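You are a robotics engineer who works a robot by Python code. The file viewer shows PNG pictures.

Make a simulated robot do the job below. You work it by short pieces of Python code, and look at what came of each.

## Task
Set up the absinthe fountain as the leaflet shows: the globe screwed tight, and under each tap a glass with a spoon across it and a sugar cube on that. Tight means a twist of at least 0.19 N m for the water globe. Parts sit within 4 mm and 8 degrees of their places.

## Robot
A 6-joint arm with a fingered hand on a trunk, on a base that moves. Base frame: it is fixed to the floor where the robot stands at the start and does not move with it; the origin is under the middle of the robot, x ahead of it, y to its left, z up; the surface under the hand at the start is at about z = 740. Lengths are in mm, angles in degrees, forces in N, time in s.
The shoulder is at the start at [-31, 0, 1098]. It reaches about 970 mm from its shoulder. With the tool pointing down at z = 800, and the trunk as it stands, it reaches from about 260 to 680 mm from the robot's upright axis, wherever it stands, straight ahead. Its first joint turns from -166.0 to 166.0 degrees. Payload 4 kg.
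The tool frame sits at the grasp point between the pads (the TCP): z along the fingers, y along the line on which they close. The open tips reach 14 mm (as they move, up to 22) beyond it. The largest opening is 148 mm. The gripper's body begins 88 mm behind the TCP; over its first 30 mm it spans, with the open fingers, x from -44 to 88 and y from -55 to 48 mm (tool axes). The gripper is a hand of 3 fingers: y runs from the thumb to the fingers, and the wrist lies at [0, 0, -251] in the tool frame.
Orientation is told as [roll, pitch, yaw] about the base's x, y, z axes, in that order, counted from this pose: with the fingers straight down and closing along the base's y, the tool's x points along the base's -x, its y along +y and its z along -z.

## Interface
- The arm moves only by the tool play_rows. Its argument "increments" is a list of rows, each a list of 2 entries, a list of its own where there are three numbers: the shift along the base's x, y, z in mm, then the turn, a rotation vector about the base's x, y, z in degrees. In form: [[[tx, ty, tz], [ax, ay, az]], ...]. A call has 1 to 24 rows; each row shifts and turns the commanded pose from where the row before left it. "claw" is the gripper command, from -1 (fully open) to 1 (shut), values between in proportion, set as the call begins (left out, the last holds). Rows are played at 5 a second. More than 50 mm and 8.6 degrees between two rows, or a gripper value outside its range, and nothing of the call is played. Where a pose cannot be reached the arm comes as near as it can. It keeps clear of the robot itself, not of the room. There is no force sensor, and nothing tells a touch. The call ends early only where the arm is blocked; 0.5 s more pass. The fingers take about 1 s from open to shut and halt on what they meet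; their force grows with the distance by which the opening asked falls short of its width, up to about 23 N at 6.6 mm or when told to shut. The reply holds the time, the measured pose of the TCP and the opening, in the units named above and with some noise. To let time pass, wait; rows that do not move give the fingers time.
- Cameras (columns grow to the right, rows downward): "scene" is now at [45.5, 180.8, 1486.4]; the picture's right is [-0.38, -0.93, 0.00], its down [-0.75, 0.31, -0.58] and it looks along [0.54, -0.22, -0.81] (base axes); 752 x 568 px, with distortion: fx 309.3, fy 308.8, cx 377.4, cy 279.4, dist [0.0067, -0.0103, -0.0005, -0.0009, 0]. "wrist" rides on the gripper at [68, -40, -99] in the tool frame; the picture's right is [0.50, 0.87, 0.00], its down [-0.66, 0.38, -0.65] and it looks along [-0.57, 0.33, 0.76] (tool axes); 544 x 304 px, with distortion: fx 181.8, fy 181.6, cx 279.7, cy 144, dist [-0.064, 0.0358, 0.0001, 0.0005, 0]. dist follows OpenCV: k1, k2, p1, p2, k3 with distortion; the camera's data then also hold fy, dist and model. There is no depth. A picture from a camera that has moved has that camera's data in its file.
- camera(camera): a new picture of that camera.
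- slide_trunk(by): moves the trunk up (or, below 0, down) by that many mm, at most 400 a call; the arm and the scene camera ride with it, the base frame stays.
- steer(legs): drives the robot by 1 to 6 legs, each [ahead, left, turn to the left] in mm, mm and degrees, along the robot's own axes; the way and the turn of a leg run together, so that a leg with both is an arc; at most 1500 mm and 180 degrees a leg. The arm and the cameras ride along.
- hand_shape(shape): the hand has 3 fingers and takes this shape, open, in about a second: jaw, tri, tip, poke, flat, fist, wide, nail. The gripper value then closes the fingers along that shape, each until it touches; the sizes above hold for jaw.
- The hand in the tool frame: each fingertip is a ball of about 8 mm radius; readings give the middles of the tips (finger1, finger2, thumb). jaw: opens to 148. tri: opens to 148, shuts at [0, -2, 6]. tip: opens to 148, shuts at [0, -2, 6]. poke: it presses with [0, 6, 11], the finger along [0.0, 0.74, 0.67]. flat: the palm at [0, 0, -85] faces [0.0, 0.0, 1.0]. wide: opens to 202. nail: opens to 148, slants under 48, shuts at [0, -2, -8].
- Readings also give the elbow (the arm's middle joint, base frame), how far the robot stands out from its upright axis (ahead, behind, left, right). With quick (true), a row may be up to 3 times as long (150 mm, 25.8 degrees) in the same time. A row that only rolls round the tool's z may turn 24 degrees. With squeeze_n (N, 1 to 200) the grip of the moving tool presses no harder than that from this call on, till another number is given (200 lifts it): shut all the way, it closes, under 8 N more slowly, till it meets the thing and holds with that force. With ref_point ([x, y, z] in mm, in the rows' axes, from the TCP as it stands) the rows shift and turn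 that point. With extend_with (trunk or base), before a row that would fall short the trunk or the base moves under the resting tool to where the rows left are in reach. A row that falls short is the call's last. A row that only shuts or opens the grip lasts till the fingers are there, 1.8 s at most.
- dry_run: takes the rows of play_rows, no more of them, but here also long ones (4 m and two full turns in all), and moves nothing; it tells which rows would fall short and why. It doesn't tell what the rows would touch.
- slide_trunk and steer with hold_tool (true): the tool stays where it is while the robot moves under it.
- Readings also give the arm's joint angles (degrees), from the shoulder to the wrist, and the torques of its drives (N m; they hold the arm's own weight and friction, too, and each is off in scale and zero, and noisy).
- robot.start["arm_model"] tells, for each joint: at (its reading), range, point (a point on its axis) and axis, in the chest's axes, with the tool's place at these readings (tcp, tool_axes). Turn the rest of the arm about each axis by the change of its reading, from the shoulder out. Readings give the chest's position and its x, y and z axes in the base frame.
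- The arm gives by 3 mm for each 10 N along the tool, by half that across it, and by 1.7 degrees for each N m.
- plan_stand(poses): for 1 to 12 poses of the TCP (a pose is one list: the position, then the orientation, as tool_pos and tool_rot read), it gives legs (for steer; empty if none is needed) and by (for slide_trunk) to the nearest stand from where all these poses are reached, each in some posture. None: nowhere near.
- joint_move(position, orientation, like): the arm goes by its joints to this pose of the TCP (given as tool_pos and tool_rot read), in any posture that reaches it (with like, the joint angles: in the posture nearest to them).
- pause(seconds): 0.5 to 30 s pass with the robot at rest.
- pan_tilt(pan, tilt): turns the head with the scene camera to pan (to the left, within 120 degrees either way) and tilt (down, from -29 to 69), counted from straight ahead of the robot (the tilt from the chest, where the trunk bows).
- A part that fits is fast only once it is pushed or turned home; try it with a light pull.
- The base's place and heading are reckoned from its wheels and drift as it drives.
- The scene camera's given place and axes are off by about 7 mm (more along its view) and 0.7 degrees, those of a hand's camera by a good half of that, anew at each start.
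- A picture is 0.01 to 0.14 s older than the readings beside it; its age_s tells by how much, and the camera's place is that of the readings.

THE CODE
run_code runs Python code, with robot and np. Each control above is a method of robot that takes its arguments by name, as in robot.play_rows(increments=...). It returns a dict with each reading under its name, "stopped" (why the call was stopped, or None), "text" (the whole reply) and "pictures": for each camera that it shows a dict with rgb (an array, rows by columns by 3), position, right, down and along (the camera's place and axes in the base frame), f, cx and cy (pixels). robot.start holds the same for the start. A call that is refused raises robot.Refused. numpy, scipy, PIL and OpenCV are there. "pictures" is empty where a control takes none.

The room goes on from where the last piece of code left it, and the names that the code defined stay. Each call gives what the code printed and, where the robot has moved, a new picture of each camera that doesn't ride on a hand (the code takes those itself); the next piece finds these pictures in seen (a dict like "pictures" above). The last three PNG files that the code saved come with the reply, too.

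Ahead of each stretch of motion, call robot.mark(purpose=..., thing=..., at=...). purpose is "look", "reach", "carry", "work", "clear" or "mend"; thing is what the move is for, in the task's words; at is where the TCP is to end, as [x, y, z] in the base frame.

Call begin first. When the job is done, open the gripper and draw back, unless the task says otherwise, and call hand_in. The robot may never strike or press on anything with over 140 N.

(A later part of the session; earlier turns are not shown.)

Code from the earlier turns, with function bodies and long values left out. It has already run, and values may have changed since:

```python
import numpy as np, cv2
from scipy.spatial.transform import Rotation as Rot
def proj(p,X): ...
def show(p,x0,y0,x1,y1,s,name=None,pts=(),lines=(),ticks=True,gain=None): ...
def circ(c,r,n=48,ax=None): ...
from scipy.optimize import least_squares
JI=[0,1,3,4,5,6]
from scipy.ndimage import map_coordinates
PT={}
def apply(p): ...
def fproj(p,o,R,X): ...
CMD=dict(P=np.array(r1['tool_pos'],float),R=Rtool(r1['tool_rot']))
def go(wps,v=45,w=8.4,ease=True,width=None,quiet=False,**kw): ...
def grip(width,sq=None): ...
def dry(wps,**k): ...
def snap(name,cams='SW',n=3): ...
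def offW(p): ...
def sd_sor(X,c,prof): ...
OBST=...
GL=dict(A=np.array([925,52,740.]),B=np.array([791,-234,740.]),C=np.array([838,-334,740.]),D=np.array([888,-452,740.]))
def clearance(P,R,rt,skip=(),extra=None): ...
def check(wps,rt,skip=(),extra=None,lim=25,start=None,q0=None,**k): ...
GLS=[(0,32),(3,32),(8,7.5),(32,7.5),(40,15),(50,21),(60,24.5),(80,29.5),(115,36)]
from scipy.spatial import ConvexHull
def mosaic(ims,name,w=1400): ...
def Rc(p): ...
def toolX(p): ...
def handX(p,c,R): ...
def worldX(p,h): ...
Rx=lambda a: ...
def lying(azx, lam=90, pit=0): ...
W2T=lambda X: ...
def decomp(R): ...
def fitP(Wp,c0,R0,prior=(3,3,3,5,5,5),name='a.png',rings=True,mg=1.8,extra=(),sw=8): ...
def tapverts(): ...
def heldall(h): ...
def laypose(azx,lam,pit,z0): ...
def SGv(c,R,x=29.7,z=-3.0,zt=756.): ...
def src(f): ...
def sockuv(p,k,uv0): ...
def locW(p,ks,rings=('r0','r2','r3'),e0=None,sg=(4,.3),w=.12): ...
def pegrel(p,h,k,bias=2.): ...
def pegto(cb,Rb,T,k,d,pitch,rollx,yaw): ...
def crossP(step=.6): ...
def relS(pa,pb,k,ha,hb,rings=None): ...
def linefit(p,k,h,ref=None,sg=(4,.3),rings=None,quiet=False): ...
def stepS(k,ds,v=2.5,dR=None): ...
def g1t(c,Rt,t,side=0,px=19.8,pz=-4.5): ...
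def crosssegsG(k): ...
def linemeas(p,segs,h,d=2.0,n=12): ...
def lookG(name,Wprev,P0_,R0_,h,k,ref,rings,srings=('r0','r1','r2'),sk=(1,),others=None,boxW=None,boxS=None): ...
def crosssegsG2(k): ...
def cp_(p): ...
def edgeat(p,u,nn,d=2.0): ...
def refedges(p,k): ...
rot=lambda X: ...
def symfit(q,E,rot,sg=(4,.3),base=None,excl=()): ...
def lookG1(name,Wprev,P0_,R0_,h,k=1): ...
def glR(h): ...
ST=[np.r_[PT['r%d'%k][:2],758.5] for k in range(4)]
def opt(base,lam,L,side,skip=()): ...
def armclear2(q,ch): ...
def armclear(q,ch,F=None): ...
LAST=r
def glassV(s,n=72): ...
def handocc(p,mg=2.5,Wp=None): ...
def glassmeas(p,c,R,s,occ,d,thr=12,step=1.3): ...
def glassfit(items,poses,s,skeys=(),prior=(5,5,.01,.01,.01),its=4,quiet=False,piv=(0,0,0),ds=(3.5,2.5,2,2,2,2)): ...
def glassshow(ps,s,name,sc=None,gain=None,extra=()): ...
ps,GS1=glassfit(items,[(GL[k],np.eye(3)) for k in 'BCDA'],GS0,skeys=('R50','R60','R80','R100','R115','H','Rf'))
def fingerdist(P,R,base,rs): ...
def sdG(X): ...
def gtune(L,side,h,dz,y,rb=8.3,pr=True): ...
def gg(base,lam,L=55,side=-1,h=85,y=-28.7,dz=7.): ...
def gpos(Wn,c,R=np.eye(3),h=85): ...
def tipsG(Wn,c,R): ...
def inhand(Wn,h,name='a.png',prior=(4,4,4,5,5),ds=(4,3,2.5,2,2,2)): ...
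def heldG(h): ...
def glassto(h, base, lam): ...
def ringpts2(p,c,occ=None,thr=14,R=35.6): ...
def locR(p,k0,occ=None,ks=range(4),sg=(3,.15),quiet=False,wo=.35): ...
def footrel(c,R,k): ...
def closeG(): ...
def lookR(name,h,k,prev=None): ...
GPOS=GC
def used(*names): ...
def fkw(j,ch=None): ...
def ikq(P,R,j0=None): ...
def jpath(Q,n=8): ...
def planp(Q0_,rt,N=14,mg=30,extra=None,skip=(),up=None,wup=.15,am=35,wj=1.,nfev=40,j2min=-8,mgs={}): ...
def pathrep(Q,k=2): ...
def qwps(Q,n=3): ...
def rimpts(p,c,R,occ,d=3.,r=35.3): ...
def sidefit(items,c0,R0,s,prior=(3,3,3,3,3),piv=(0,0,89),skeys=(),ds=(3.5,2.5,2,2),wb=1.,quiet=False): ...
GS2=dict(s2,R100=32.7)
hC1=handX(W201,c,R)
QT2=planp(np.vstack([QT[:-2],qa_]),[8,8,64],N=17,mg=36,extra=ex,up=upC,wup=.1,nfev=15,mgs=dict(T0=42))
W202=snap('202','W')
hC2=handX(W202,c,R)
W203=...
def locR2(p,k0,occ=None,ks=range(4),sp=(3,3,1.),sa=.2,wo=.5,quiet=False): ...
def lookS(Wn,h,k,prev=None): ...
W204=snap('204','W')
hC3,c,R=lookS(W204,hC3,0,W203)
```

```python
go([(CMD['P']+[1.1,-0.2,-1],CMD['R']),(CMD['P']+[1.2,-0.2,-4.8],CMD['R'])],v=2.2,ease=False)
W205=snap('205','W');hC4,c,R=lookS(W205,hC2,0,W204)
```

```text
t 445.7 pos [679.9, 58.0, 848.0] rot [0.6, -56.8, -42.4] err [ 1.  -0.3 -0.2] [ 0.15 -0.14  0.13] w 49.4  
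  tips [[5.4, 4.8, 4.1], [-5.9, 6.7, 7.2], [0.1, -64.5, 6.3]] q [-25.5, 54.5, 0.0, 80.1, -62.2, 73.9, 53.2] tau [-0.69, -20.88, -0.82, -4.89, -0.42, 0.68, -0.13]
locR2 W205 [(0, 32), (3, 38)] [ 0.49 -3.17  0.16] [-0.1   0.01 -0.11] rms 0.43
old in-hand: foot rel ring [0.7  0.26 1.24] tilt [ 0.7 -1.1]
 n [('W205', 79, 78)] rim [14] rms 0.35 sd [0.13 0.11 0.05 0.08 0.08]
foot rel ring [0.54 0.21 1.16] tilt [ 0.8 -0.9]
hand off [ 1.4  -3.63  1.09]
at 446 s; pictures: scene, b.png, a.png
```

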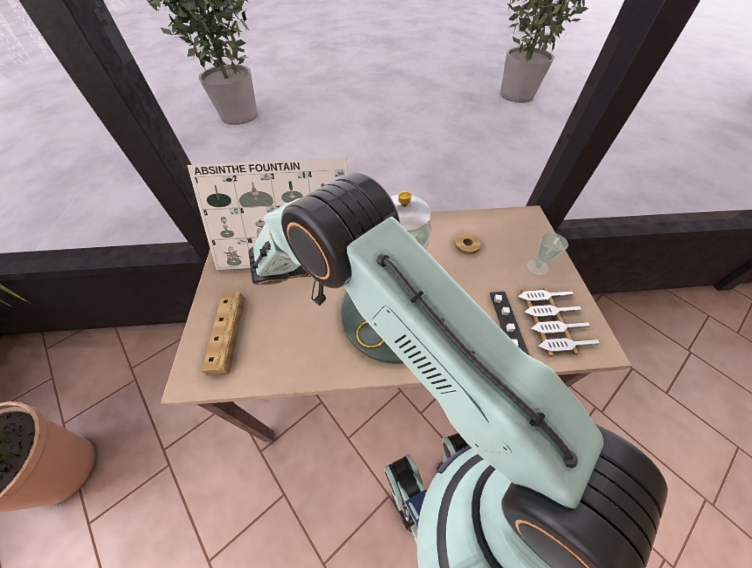

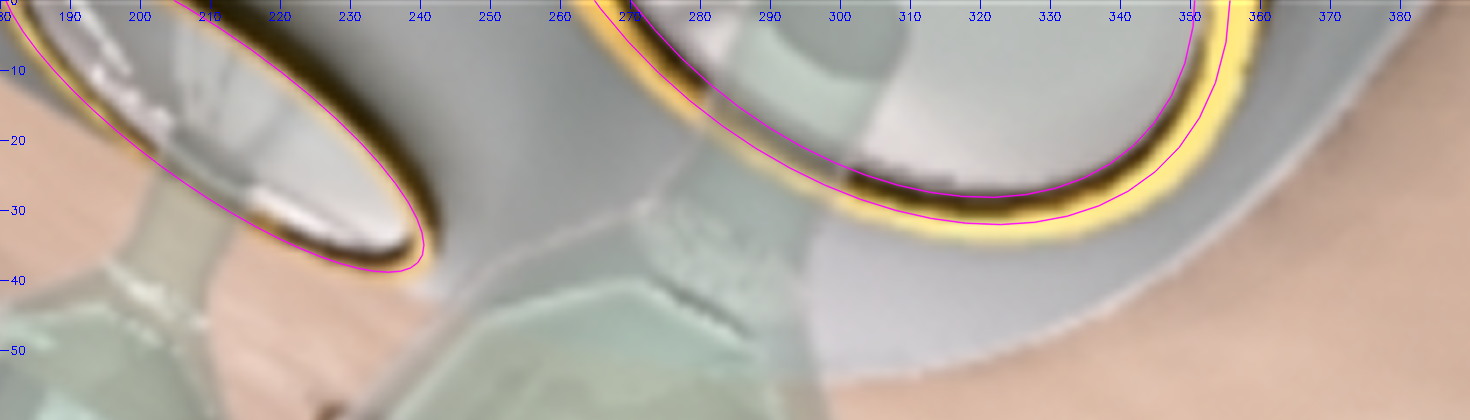

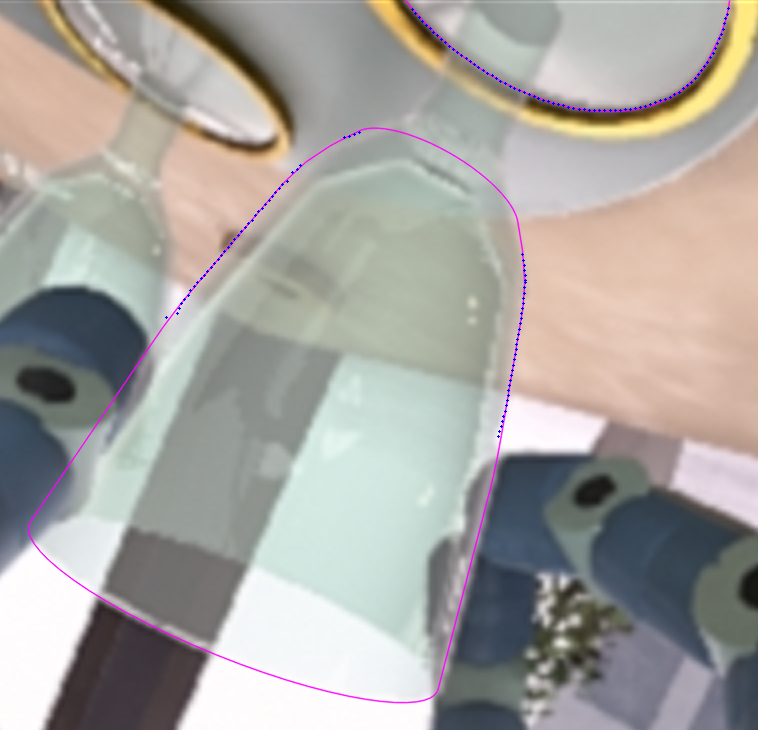

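```python
Pret=CMD['P']-CMD['R'][:,2]*66
robot.mark(purpose='clear',thing='glass',at=Pret.round(0).tolist())
grip(138)
W206=snap('206','W');W206['ex']=W205['ex'].copy();apply(W206);locR2(W206,0,handocc(W206,2))
c,R,_=sidefit([(W206,handocc(W206))],ST[0]+[.5,.2,0],np.eye(3),GS2,prior=(2,2,2,2,2),piv=(0,0,0),ds=(2.5,2,1.6,1.6));footrel(c,R,0);glassshow([(c,R)],GS2,'a.png',sc=4)
```

```text
t 447.4 pos [679.7, 57.9, 847.3] rot [0.5, -56.8, -42.5] err [ 0.8 -0.4 -0.9] [ 0.11 -0.1  -0.06] w 141.8  
  tips [[67.0, 38.1, 6.7], [-65.6, 37.3, 5.9], [0.0, -82.5, 6.5]] q [-25.5, 54.6, 0.0, 80.0, -62.2, 73.9, 53.2] tau [-0.78, -21.86, -0.52, -5.12, -0.5, 0.74, -0.11]
locR2 W206 [(0, 34), (3, 36)] [ 1.77 -4.17 -0.07] [-0.04  0.05 -0.08] rms 0.45
 n [('W206', 149, 81)] rim [14] rms 0.82 sd [0.09 0.07 0.05 0.07 0.07]
foot rel ring [ 1.04 -0.08  0.83] tilt [ 0.8 -0.8]
at 447 s; pictures: scene, a.png
```

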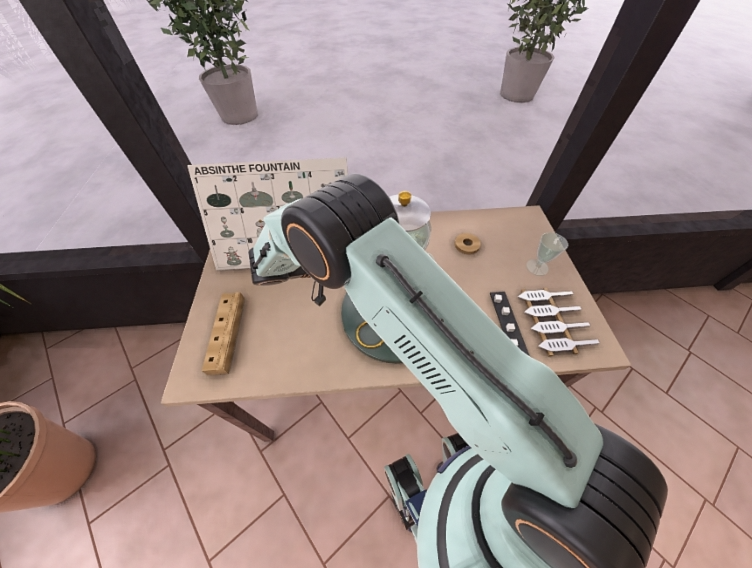

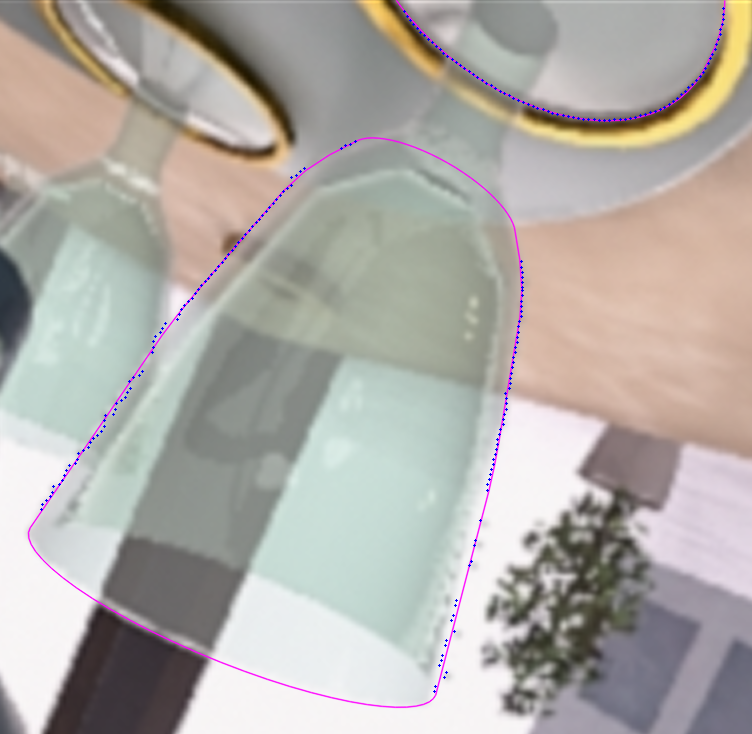

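```python
GPOS[0]=ST[0]+[.6,0,0];OBST['G0']=lambda X: sd_sor(X,GPOS[0],GLS)
S206=snap('206','S')
ONPLATE=False;ONLYBEIGE=False
ps,_=glassfit([(S206,0,None)],[(GL['D'].copy(),np.eye(3))],GS1,prior=(5,5,.01,.01,.01));print(ps[0][0],GL['D'],GL['C'])
bD=GL['D']+[-1.5,3,0]
Pg,Rg=gg(bD,142,55,1,89,-29.7,2)
qs_=ikq(Pret,CMD['R']);qe=ikq(Pg-Rg[:,2]*75,Rg)
QB=planp(np.vstack([qs_,QT2[::-1][3:-3:2],qe]),77,N=16,mg=38,nfev=25);print(planp.cost);pathrep(QB,1)
wps=[(Pret,CMD['R'])]+qwps(QB)+[(Pg-Rg[:,2]*42,Rg)]
q=check(wps,77,lim=45,v=49)
```

```text
n [('S206', 65, 37)] rms 0.29 sd [0.22 0.15 0.01 0.01 0.01]
[ 884.38 -447.75  740.  ] [ 883.19 -449.66  740.  ] [ 833.92 -331.92  740.  ]
10.126734320760933
[638.  95. 884.] [228.  57. 138.] [-31.  53.  77. -58.  80.  51.]
[648. 106. 960.] [231.  57. 138.] [-31.  47.  75. -57.  84.  41.]
[ 658.  108. 1031.] [234.  57. 140.] [-31.  41.  73. -58.  88.  32.]
[ 668.  100. 1093.] [237.  57. 141.] [-31.  35.  73. -58.  89.  25.]
[ 679.   77. 1144.] [239.  56. 143.] [-29.  29.  75. -59.  88.  19.]
[ 693.   45. 1181.] [240.  56. 145.] [-27.  23.  79. -60.  86.  16.]
[ 709.    9. 1205.] [241.  56. 146.] [-23.  17.  84. -60.  82.  13.]
[ 727.  -30. 1217.] [242.  56. 148.] [-19.  12.  89. -61.  77.  11.]
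[ 747.  -68. 1218.] [243.  56. 150.] [-14.   8.  94. -63.  71.  10.]
[ 767. -105. 1206.] [243.  57. 151.] [ -8.   6. 100. -65.  64.  11.]
[ 786. -141. 1181.] [244.  57. 152.] [ -3.   5. 105. -68.  56.  14.]
[ 804. -175. 1146.] [244.  57. 153.] [  3.   7. 110. -74.  49.  19.]
[ 818. -210. 1106.] [244.  57. 153.] [  8.   9. 113. -82.  43.  26.]
[ 830. -245. 1063.] [243.  56. 153.] [ 13.  13. 116. -91.  39.  36.]
[ 838. -280. 1017.] [242.  56. 151.] [  17.   18.  118. -100.   37.   46.]
[ 844. -314.  971.] [239.  55. 149.] [  21.   24.  118. -108.   37.   56.]
[ 846. -348.  924.] [236.  55. 145.] [  24.   31.  117. -115.   38.   64.]
[ 846. -381.  877.] [232.  55. 142.] [  27.   37.  115. -120.   40.   72.]
rows 23 ikerr 0.0 armclear 35 qmin [ -31.    5.   73. -122.   36.   10.] qmax [ 29.  54. 118. -57.  89.  72.] maxstep 2.2
   {'base': (39.2, 'f1tip', [671.0, 65.0, 855.0]), 'stem': (36.3, 'f3tip', [671.0, 65.0, 855.0]), 'globe': (35.8, 'f3tip', [674.0, 89.0, 1123.0]), 'glassD': (16.2, 'f3tip', [868.0, -398.0, 858.0]), 'lid': (30.8, 'f3tip', [674.0, 89.0, 1123.0]), 'T0': (40.3, 'f3tip', [652.0, 107.0, 984.0]), 'G0': (9.6, 'f3tip', [671.0, 65.0, 855.0])}
at 447 s; pictures: none, as the robot has not moved
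```

```python
dry(wps,v=48)
go([(Pret,CMD['R'])],v=28)
robot.mark(purpose='reach',thing='glass',at=Pg.round(0).tolist())
go(wps[1:],v=46)
W207=snap('207','W')
c,R,_=sidefit([(W207,handocc(W207))],bD+[0,0,1.3],np.eye(3),GS2,prior=(4,4,1.5,.05,.05),ds=(4,3,2,2));print(c,bD,offW(W207));gpos(W207,c,h=89);glassshow([(c,R)],GS2,'a.png',sc=5)
```

```text
every row is in reach
fingertips at the last pose, as now bent (base frame): [[866.0, -349.0, 800.0], [926.0, -395.0, 908.0], [822.0, -466.0, 854.0]]
t 448.6 pos [638.7, 93.5, 883.4] rot [0.5, -56.8, -42.5] err [ 0.9 -1.7 -0.9] [ 0.11 -0.1  -0.06] w 138.3  
  tips [[67.0, 38.1, 6.7], [-65.6, 37.3, 5.9], [0.1, -77.0, 5.9]] q [-30.8, 52.6, 0.0, 77.5, -58.2, 79.5, 51.1] tau [-1.45, -21.84, -0.21, -5.2, -0.5, 0.76, -0.13]
t 454.2 pos [869.0, -397.1, 857.9] rot [0.1, -54.9, -38.2] err [1.3 0.9 0.2] [ 0.09  0.07 -0.15] w 138.3  
  tips [[67.0, 38.1, 6.7], [-65.6, 37.3, 5.9], [0.1, -77.0, 5.9]] q [28.9, 41.8, 0.0, 110.1, -121.3, 39.0, 71.8] tau [1.43, -18.85, -0.22, -4.09, -0.16, 0.81, -0.14]
 n [('W207', 145, 59)] rim [11] rms 0.47 sd [0.17 0.12 0.12 0.05 0.06]
[ 882.02 -444.19  741.37] [ 881.69 -446.66  740.  ] [ 1.16  0.31 -0.18]
axis point in tool [ -0.1 -28.5  47.5] (want [0,-28.7,13])
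at 454 s; pictures: scene, a.png
```

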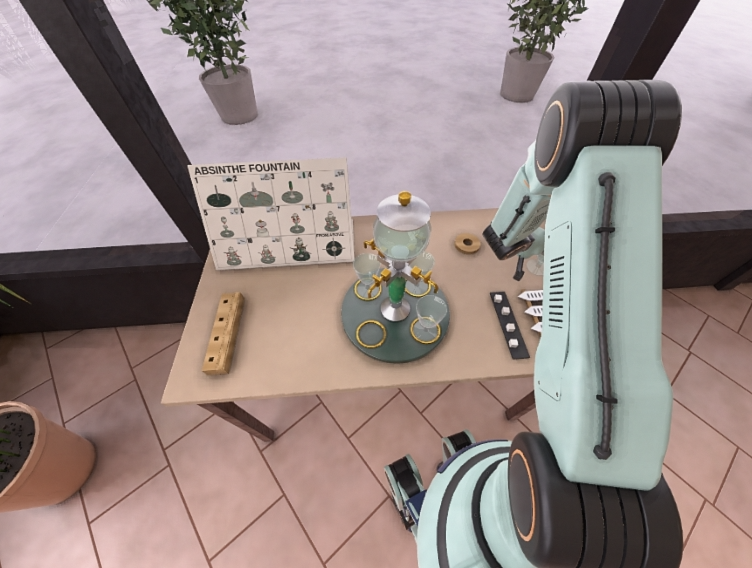

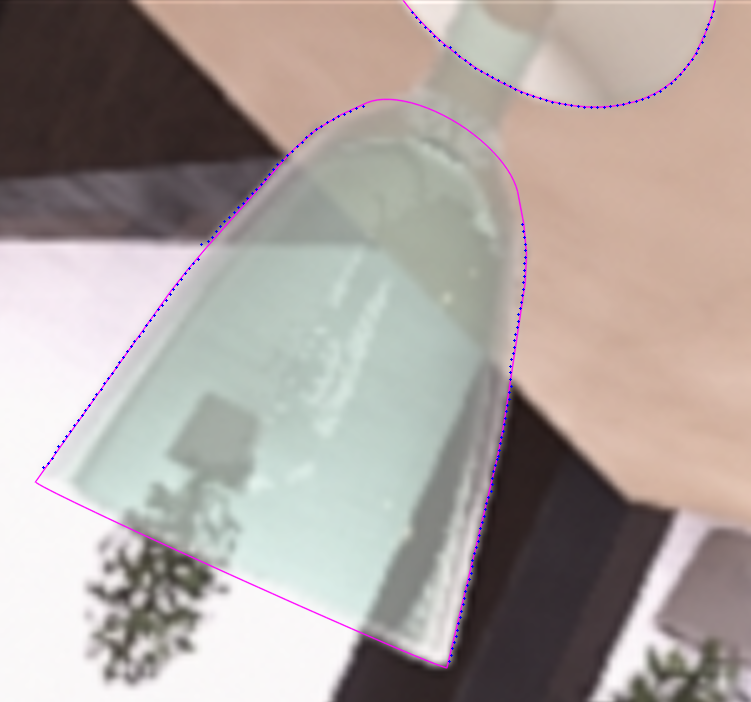

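```python
v=np.array([-0.1,-28.5,47.5])-[-1.8,-29.5,8.4]
go([(CMD['P']+CMD['R']@v,CMD['R'])],v=14)
W208=snap('208','W')
c,R,_=sidefit([(W208,handocc(W208))],c,np.eye(3),GS2,prior=(3,3,1.5,.05,.05),ds=(3,2,2));print(c,offW(W208));v=gpos(W208,c,h=89);glassshow([(c,R)],GS2,'a.png',sc=4)
hD0=handX(W208,c,np.eye(3))
if abs(v[1]+29.5)<1.6 and abs(v[2]-8.4)<2.5 and abs(v[0]+1.5)<2.5:
    closeG()
    robot.mark(purpose='carry',thing='glass',at=gg(ST[1],138,55,1,89,-29.7,2)[0].round(0).tolist())
    go([(CMD['P']+[0,0,32],CMD['R'])],v=14)
    W209=snap('209','W')
    c,R,_=sidefit([(W209,handocc(W209))],*worldX(W209,hD0),GS2,prior=(4,4,4,5,5),ds=(4,3,2.5,2,2))
    hD1=handX(W209,c,R);print('moved',(hD1[0]-hD0[0]).round(1),'grip pt',(hD1[0]+hD1[1]@[0,0,89]).round(1),'tilt',np.degrees(R[:2,2]).round(1));glassshow([(c,R)],GS2,'b.png',sc=4)
```

```text
t 455.4 pos [894.1, -416.3, 832.5] rot [0.1, -54.9, -38.2] err [ 1.3  0.  -1.4] [ 0.09  0.07 -0.15] w 138.3  
  tips [[67.0, 38.1, 6.7], [-65.6, 37.3, 5.9], [0.1, -77.0, 5.9]] q [31.2, 47.0, 0.0, 103.9, -122.9, 37.6, 71.3] tau [1.66, -19.71, -0.25, -4.14, -0.19, 0.92, -0.01]
 n [('W208', 169, 81)] rim [14] rms 0.44 sd [0.09 0.06 0.06 0.04 0.04]
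[ 881.95 -445.37  742.3 ] [ 1.33  0.01 -0.55]
axis point in tool [ -3.1 -30.4   8. ] (want [0,-28.7,13])
t 461.1 pos [894.2, -416.1, 832.3] rot [0.2, -54.9, -38.3] err [ 1.4  0.2 -1.6] [ 0.14  0.03 -0.16] w 49.7  
  tips [[6.0, 5.6, 5.1], [-6.4, 7.0, 6.3], [-0.2, -63.8, 5.6]] q [31.1, 47.0, 0.0, 103.9, -123.0, 37.6, 71.5] tau [1.76, -20.43, -0.17, -4.58, -0.33, 0.98, -0.11]
t 462.3 pos [894.3, -414.5, 864.9] rot [0.4, -55.0, -38.3] err [ 1.5  1.8 -1. ] [ 0.17 -0.12 -0.  ] w 49.7  
  tips [[6.0, 5.6, 5.1], [-6.4, 7.0, 6.3], [-0.2, -63.8, 5.6]] q [31.5, 42.7, 0.0, 105.6, -120.5, 36.0, 67.9] tau [2.25, -20.48, -0.35, -4.38, -0.37, 1.2, -0.08]
 n [('W209', 88, 81)] rim [13] rms 0.46 sd [0.14 0.11 0.06 0.07 0.08]
moved [ 1.7  1.9 -3.1] grip pt [ -2.7 -27.7   6.8] tilt [ 1.3 -0.6]
at 462 s; pictures: scene, a.png, b.png
```

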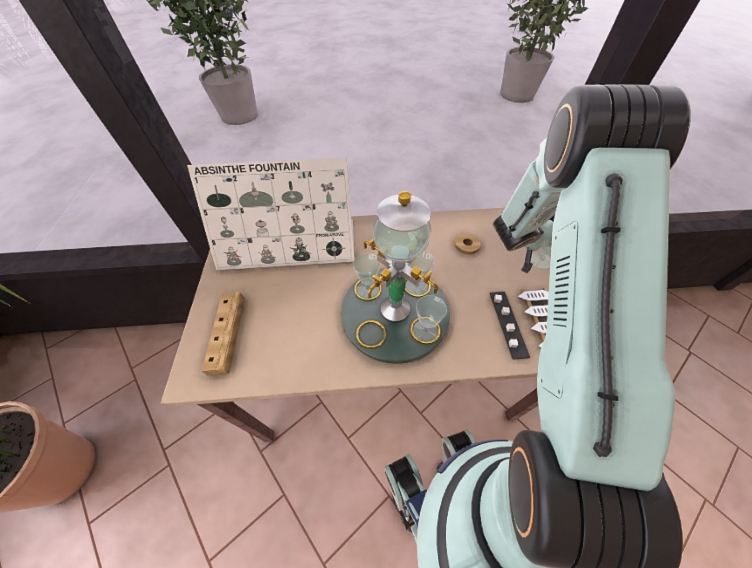

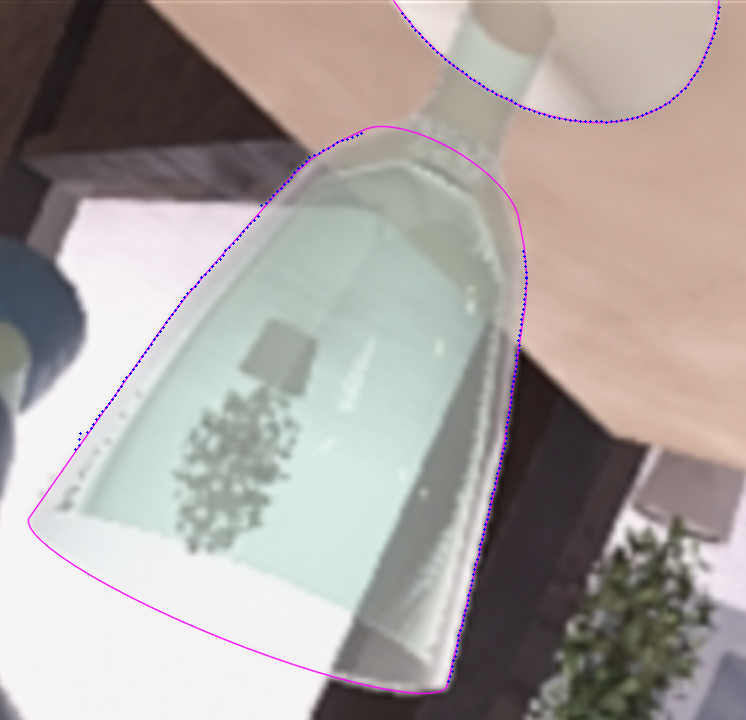

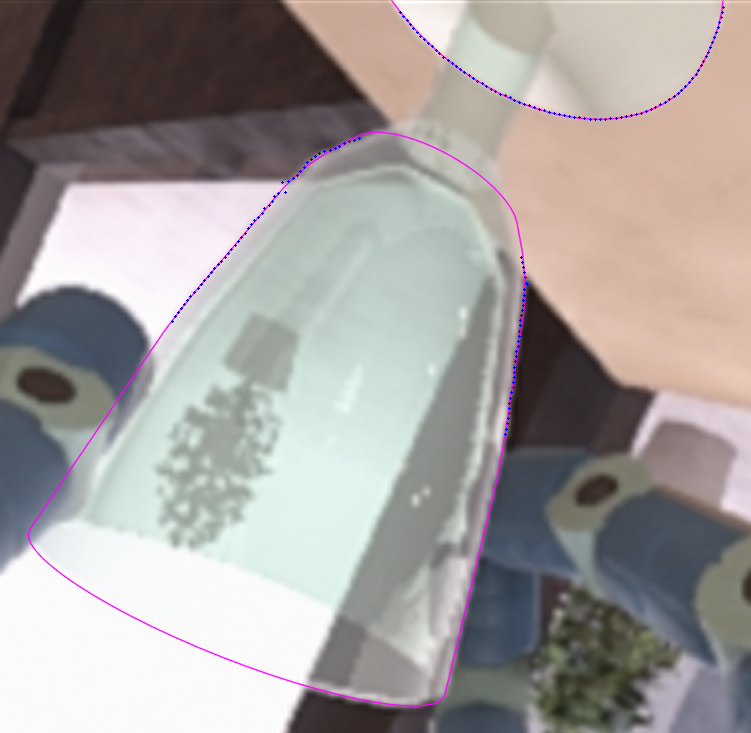

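```python
OBST.pop('glassD',None)
ex=heldG(hD1);upC=hD1[1][:,2]
qs_=ikq(CMD['P'],CMD['R'],np.array(LAST['joint angles'])[JI])
lam1=140
Pe,Re=glassto(hD1,ST[1]+[0,0,11],lam1);qe=ikq(Pe,Re)
Pa,Ra=glassto(hD1,ST[1]+[-66,12,42],lam1);qa_=ikq(Pa,Ra)
P1,R1=glassto(hD1,ST[1]+[-35,6,22],lam1)
print(qs_,qe,qa_,{k:round(float(v[0])) for k,v in clearance(Pe,Re,[8,8,64],extra=ex).items() if v[0]<45})
viaT=[ikq(*glassto(hD1,np.array(b),l)) for b,l in (([800,-330,1000],142),([660,-170,1150],135),([520,-70,1130],130),([460,-10,950],135))]
print(np.round(viaT))
QT=planp([qs_]+viaT+[qa_],[8,8,64],N=17,mg=36,extra=ex,up=upC,wup=.1,nfev=25,mgs=dict(T1=42),j2min=-6);print(planp.cost);pathrep(QT,1)
wps=qwps(QT)+[(P1,R1),(Pe,Re)]
q=check(wps,[8,8,64],extra=ex,lim=45,v=45);dry(wps,v=49)
```

```text
[  31.46   42.3   106.32 -120.9    36.19   68.28] [-37.06  44.36 105.88 -59.87  71.18  70.6 ] [-45.22  40.91 107.55 -53.08  75.63  71.44] {'table': 28, 'base': 4, 'stem': 31, 'cross': 44, 'T1': 34}
[[ 17.   9. 116. -81.  43.  31.]
 [-15.  -1. 102. -59.  84.  21.]
 [-38.   7.  98. -50. 104.  39.]
 [-46.  24. 106. -47.  90.  60.]]
10.086191416717
[ 893. -416.  866.] [232.  55. 142.] [  31.   42.  106. -121.   36.   68.]
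[ 878. -391.  908.] [230.  56. 140.] [  28.   36.  109. -111.   38.   62.]
[ 861. -366.  949.] [228.  56. 138.] [  24.   30.  112. -101.   40.   55.]
[ 842. -341.  989.] [227.  56. 137.] [ 21.  24. 113. -92.  43.  48.]
[ 820. -315. 1028.] [225.  57. 136.] [ 16.  19. 114. -84.  47.  42.]
[ 795. -290. 1064.] [223.  57. 134.] [ 12.  14. 115. -77.  52.  37.]
[ 767. -263. 1099.] [222.  57. 133.] [  7.   9. 114. -71.  58.  34.]
[ 735. -237. 1131.] [220.  57. 131.] [  1.   6. 113. -65.  66.  31.]
[ 700. -211. 1159.] [219.  57. 129.] [ -5.   3. 112. -61.  74.  30.]
[ 663. -187. 1183.] [218.  56. 128.] [-11.   1. 111. -58.  82.  31.]
[ 625. -163. 1199.] [217.  56. 126.] [-18.  -0. 109. -55.  89.  32.]
[ 588. -140. 1205.] [216.  56. 125.] [-24.   0. 108. -52.  96.  36.]
[ 554. -114. 1197.] [216.  56. 124.] [-31.   2. 108. -49.  99.  40.]
[ 526.  -85. 1173.] [216.  56. 125.] [-36.   6. 107. -47. 100.  46.]
[ 502.  -56. 1134.] [217.  57. 126.] [-40.  11. 108. -45.  98.  52.]
[ 483.  -30. 1084.] [219.  57. 128.] [-43.  17. 108. -44.  94.  58.]
[ 471.   -8. 1025.] [222.  57. 131.] [-45.  24. 108. -45.  89.  63.]
[468.   9. 960.] [225.  57. 135.] [-46.  32. 108. -48.  83.  67.]
[478.  22. 890.] [230.  56. 140.] [-45.  41. 108. -53.  76.  71.]
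rows 25 ikerr 0.0 armclear 34 qmin [ -46.   -0.  106. -118.   36.   30.] qmax [ 31.  44. 115. -44. 100.  72.] maxstep 2.4
   {'table': (27.9, 'held', [544.0, 10.0, 859.0]), 'base': (3.9, 'held', [544.0, 10.0, 859.0]), 'stem': (30.6, 'held', [544.0, 10.0, 859.0]), 'globe': (38.9, 'held', [564.0, -123.0, 1201.0]), 'cross': (44.2, 'held', [544.0, 10.0, 859.0]), 'lid': (34.8, 'held', [564.0, -123.0, 1201.0]), 'T1': (31.1, 'held', [522.0, 14.0, 866.0])}
every row is in reach
fingertips at the last pose, as now bent (base frame): [[549.0, 12.0, 850.0], [556.0, 9.0, 860.0], [507.0, -43.0, 855.0]]
at 462 s; pictures: scene
```

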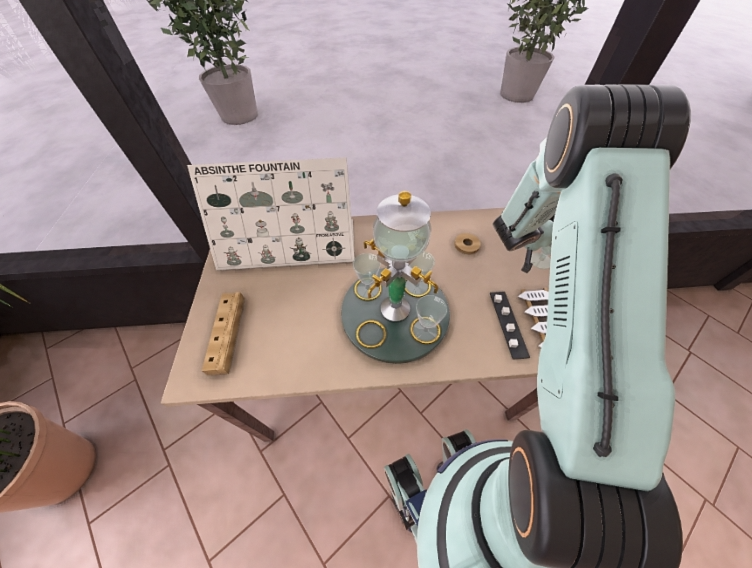

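```python
go(qwps(QT),v=45)
o_=np.array([1.,-2.5,0])
go([(P1-o_,R1),(Pe-o_,Re)],v=20)
S210,W210=snap('210')
ONPLATE=True
hD2,c,R=lookS(W210,hD1,1)
show(W210,0,0,544,304,2.5,'c.png',lines=[circ(PT['r%d'%k],35.6) for k in range(4)])
```

```text
t 467.4 pos [478.0, 21.5, 889.7] rot [0.9, -56.4, -40.8] err [ 0.2 -0.3 -0.1] [-0.06 -0.09 -0.08] w 49.7  
  tips [[6.0, 5.6, 5.1], [-6.4, 7.0, 6.3], [-0.2, -63.8, 5.6]] q [-45.0, 41.2, 0.0, 107.3, -53.3, 75.7, 71.4] tau [-1.86, -19.03, -0.39, -3.54, -0.45, 1.13, -0.16]
t 468.8 pos [545.5, 12.2, 857.8] rot [1.0, -56.3, -40.8] err [ 2.6 -0.1 -0.9] [ 0.05 -0.05  0.  ] w 49.7  
  tips [[6.0, 5.6, 5.1], [-6.4, 7.0, 6.3], [-0.2, -63.8, 5.6]] q [-36.8, 44.8, 0.0, 105.1, -59.9, 71.3, 70.2] tau [-1.42, -20.05, -0.4, -2.97, -0.49, 1.12, -0.12]
locR2 W210 [(0, 67), (1, 14), (2, 35), (3, 11)] [ 0.7  -4.38 -0.99] [-0.22  0.02  0.11] rms 0.44
old in-hand: foot rel ring [ 1.81 -1.17  9.73] tilt [-0.2  0. ]
 n [('W210', 83, 54)] rim [9] rms 0.89 sd [0.16 0.13 0.08 0.11 0.11]
foot rel ring [-0.6   0.33 11.  ] tilt [ 1.6 -1.1]
hand off [ 2.38 -3.54 -1.25]
at 469 s; pictures: scene, b.png, a.png, c.png
```

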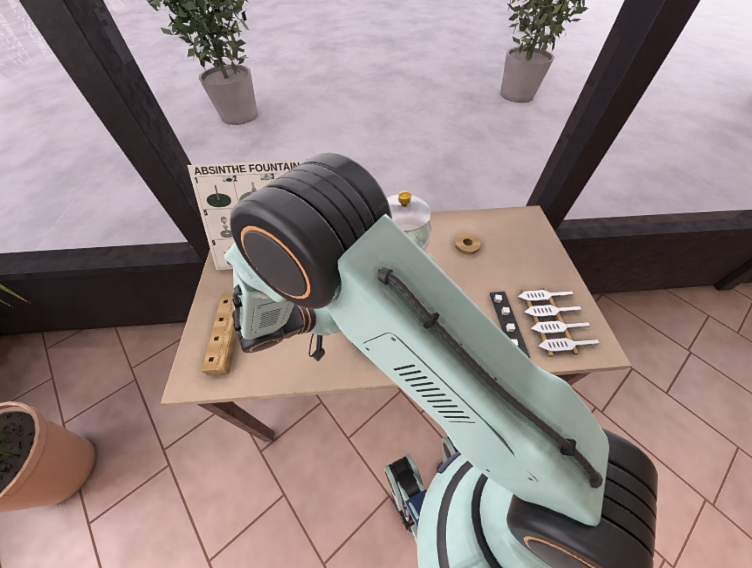

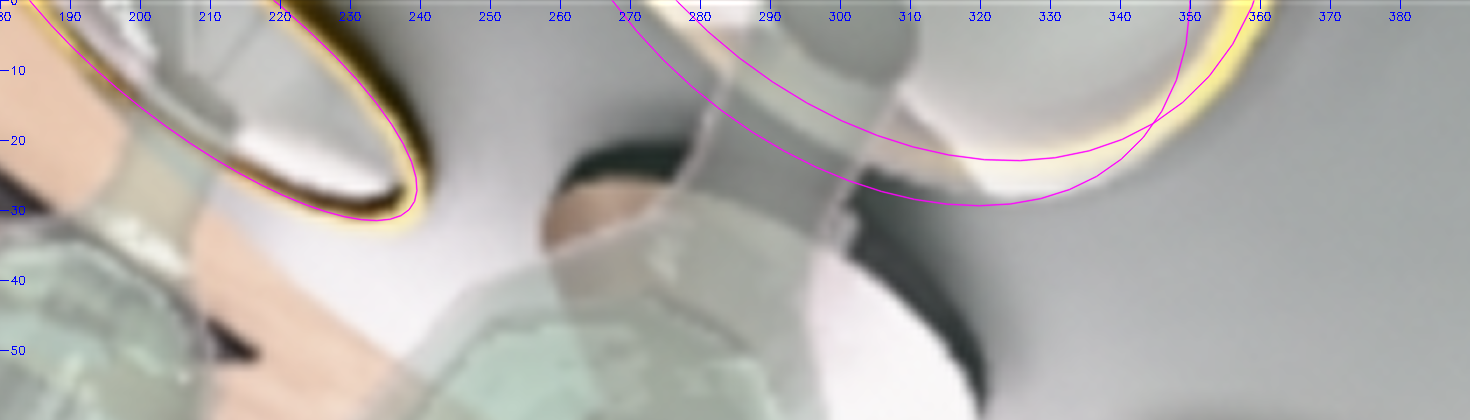

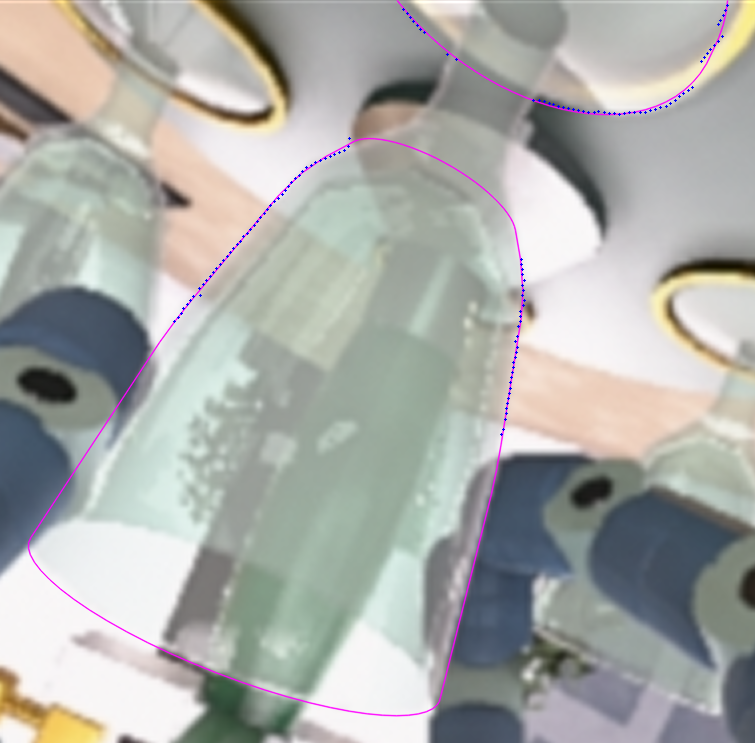

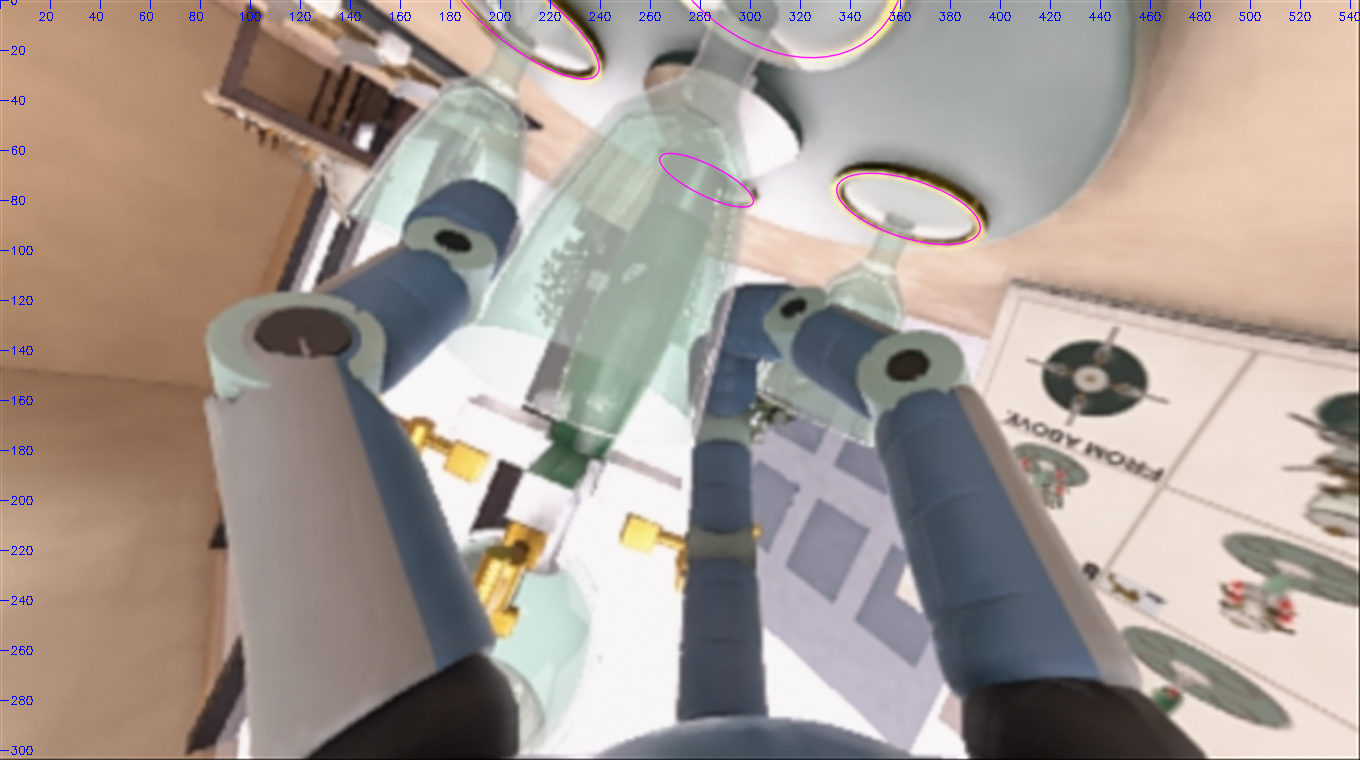

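```python
ims=[]
for p in (W209,W210):
    c_,R_=worldX(p,hD1);L=[]
    for V_ in glassV(GS2):
        u=proj(p,c_+V_@R_.T);hv=ConvexHull(u).vertices;L.append(u[np.r_[hv,hv[0]]])
    ims.append(show(p,170,0,365,185,4.2,None,lines=L))
mosaic(ims,'a.png')
```

```text
at 469 s; pictures: a.png
```

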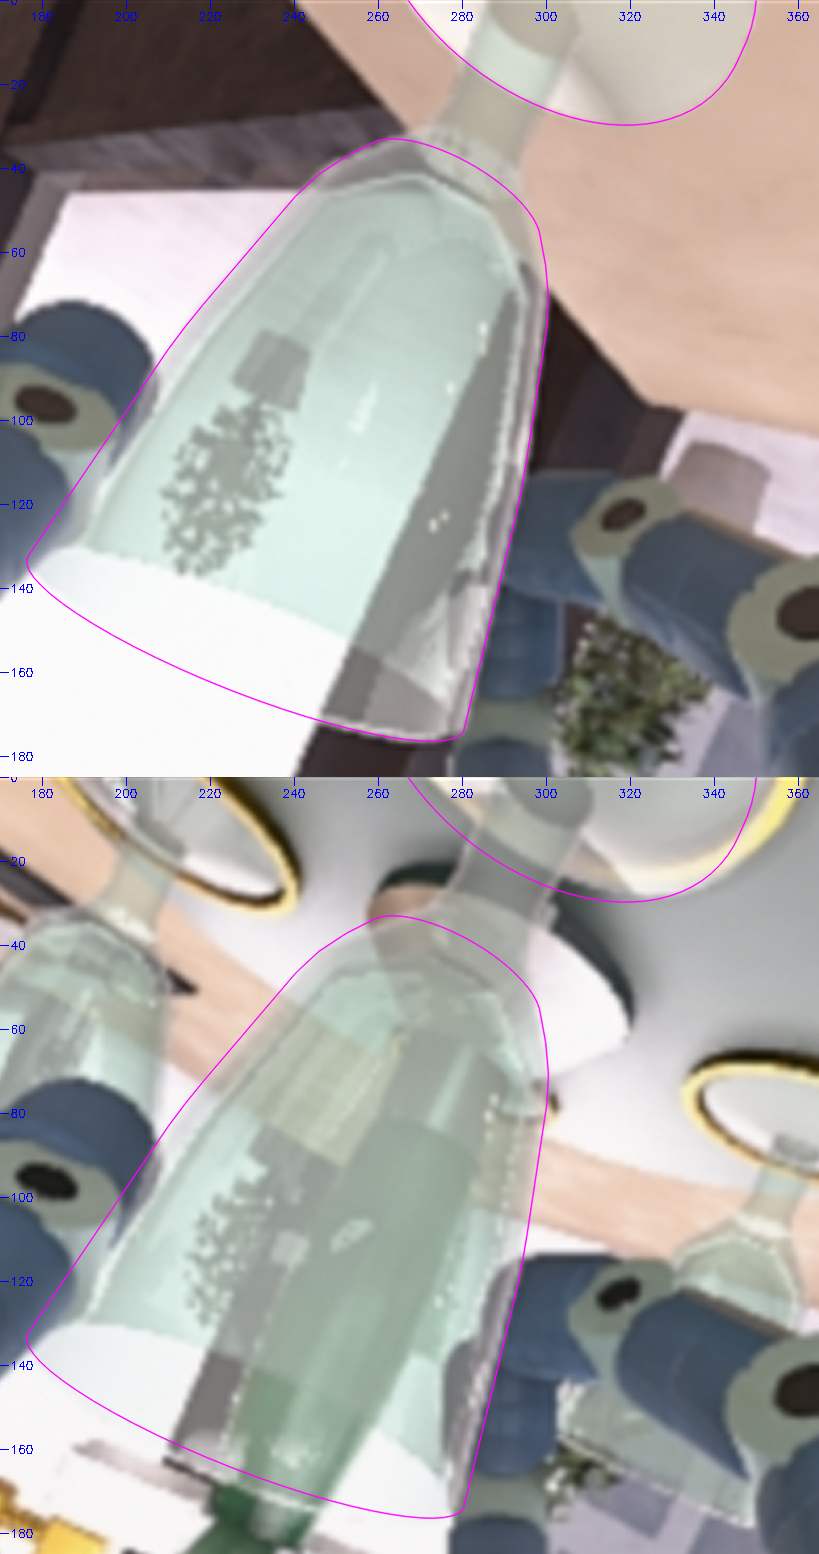

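```python
go([(CMD['P']+[-1.4,0,-2],CMD['R']),(CMD['P']+[-1.5,0,-5.0],CMD['R'])],v=3,ease=False)
W211=snap('211','W')
hD1b=handX(W210,worldX(W210,hD1)[0]+[.2,1.8,0],Rot.from_rotvec(np.radians([1.1,-.1,0])).as_matrix()@worldX(W210,hD1)[1])
hD2,c,R=lookS(W211,hD1b,1,W210)
```

```text
t 469.7 pos [543.3, 13.3, 853.7] rot [1.1, -56.3, -40.8] err [ 1.9  1.  -0. ] [ 0.09 -0.08  0.09] w 49.2  
  tips [[6.0, 5.6, 5.1], [-5.1, 7.2, 6.8], [-0.2, -63.8, 5.6]] q [-37.0, 45.4, 0.0, 105.1, -60.0, 71.1, 70.8] tau [-0.6, -19.58, -0.4, -3.3, -0.48, 1.05, -0.13]
locR2 W211 [(0, 54), (1, 31), (2, 38), (3, 9)] [ 1.05 -3.55 -2.4 ] [-0.3   0.02  0.06] rms 0.46
old in-hand: foot rel ring [-0.05  1.25  4.44] tilt [-0.5 -1. ]
 n [('W211', 81, 65)] rim [9] rms 0.66 sd [0.14 0.12 0.07 0.09 0.09]
foot rel ring [-1.86  1.79  5.69] tilt [ 0.2 -1. ]
hand off [ 1.59 -2.9  -1.52]
at 470 s; pictures: scene, b.png, a.png
```

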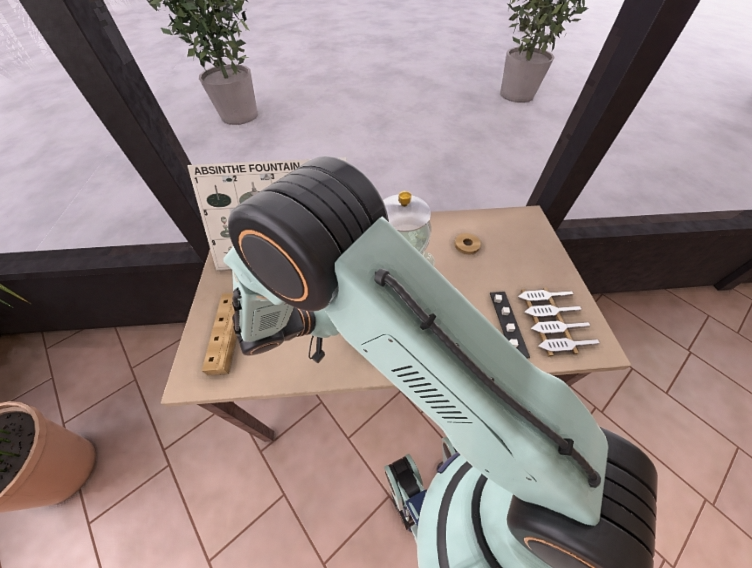

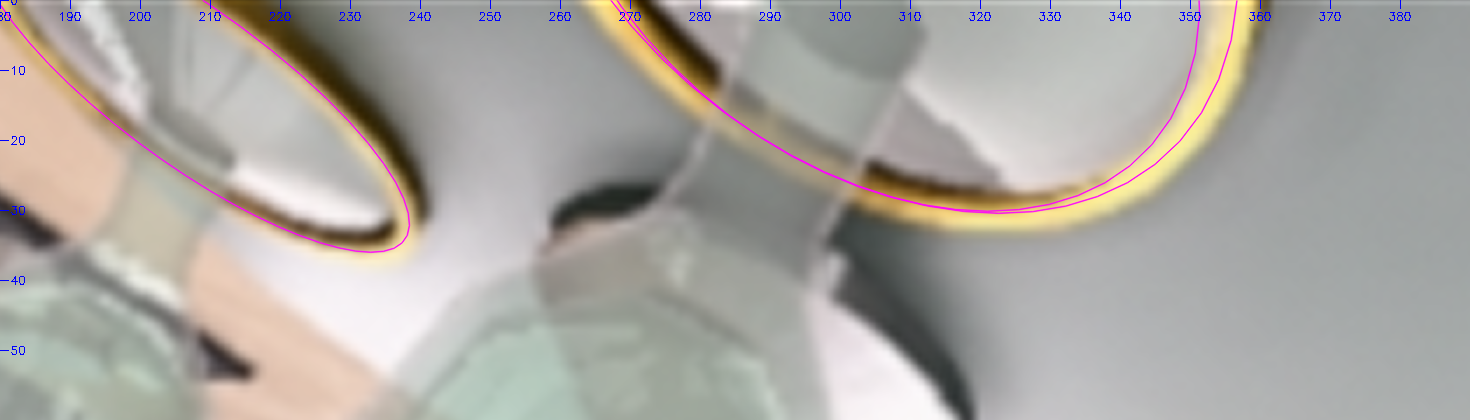

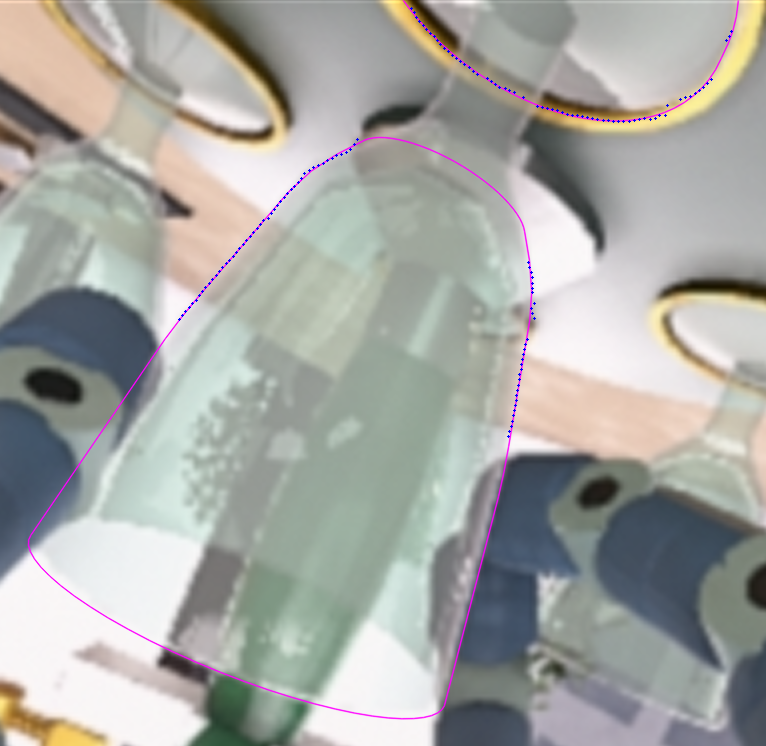

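```python
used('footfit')
def footfit(p,c0,R0,d=3.5,piv=89,pr=(1.5,1.5,.7),thr=12):
    b=p['rgb'][...,2].astype(float);x=np.zeros(3);Rq=Rc(p);g=c0+R0@[0,0,piv]
    def un(x):
        R=Rot.from_rotvec(np.array([x[1],-x[0],0])/piv).as_matrix()@R0;return g-R@[0,0,piv]+[0,0,x[2]],R
    a=np.radians(np.arange(0,360,2.));L=np.c_[32*np.cos(a),32*np.sin(a),0*a+2.5]
    for dd in (d,2.5,2):
        c,R=un(x);u=proj(p,c+L@R.T);cen=proj(p,c+R@[0,0,2.5]);I=[];T=[];N=[]
        for i in range(len(a)):
            e=u[(i+1)%len(a)]-u[i-1];n=np.array([e[1],-e[0]])/np.linalg.norm(e);n*=np.sign(n@(u[i]-cen).ravel());s=np.linspace(-dd,dd,29);Pn=u[i]+s[:,None]*n
            if Pn.min()<.5 or Pn[:,1].max()>60: continue
            v=map_coordinates(b,[Pn[:,1]-.0,Pn[:,0]],order=3,mode='nearest');gr=-np.gradient(v,s);k=np.argmax(gr)
            if gr[k]<thr or k<2 or k>26: continue
            w=np.clip(gr-gr[k]*.6,0,None);I.append(i);T.append(u[i]+n*(w@s/w.sum()));N.append(n)
        T=np.array(T);N=np.array(N)
        def f(x):
            c,R=un(x);return np.r_[((fproj(p,p['position'],Rq,c+L[I]@R.T)-T)*N).sum(1)/.5,x/np.array(pr)]
        so=least_squares(f,x,loss='soft_l1');x=so.x
    c,R=un(x);print(' foot n',len(I),x.round(2),'rms %.2f'%np.sqrt(np.mean(so.fun**2)))
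    im=show(p,255,0,370,45,11,None,lines=[c+L@R.T]+[circ(PT['r%d'%j],35.6) for j in range(4)])
    for t in T: cv2.circle(im,tuple(np.round((t-[255,0])*11).astype(int)),2,(0,0,255),-1)
    footfit.im=im;return c,R
ims=[]
for p,h,k in ((W209,hD1,1),(W205,hC4,0),(W211,hD1b,1)):
    c,R=footfit(p,*worldX(p,h));footrel(c,R,k);ims.append(footfit.im)
mosaic(ims,'a.png')
```

```text
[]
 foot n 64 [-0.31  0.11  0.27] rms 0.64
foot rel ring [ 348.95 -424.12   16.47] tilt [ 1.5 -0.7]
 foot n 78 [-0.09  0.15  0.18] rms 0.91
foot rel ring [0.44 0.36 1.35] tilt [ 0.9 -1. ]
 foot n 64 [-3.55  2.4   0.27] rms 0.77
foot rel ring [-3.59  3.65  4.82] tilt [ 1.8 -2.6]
at 470 s; pictures: a.png
```

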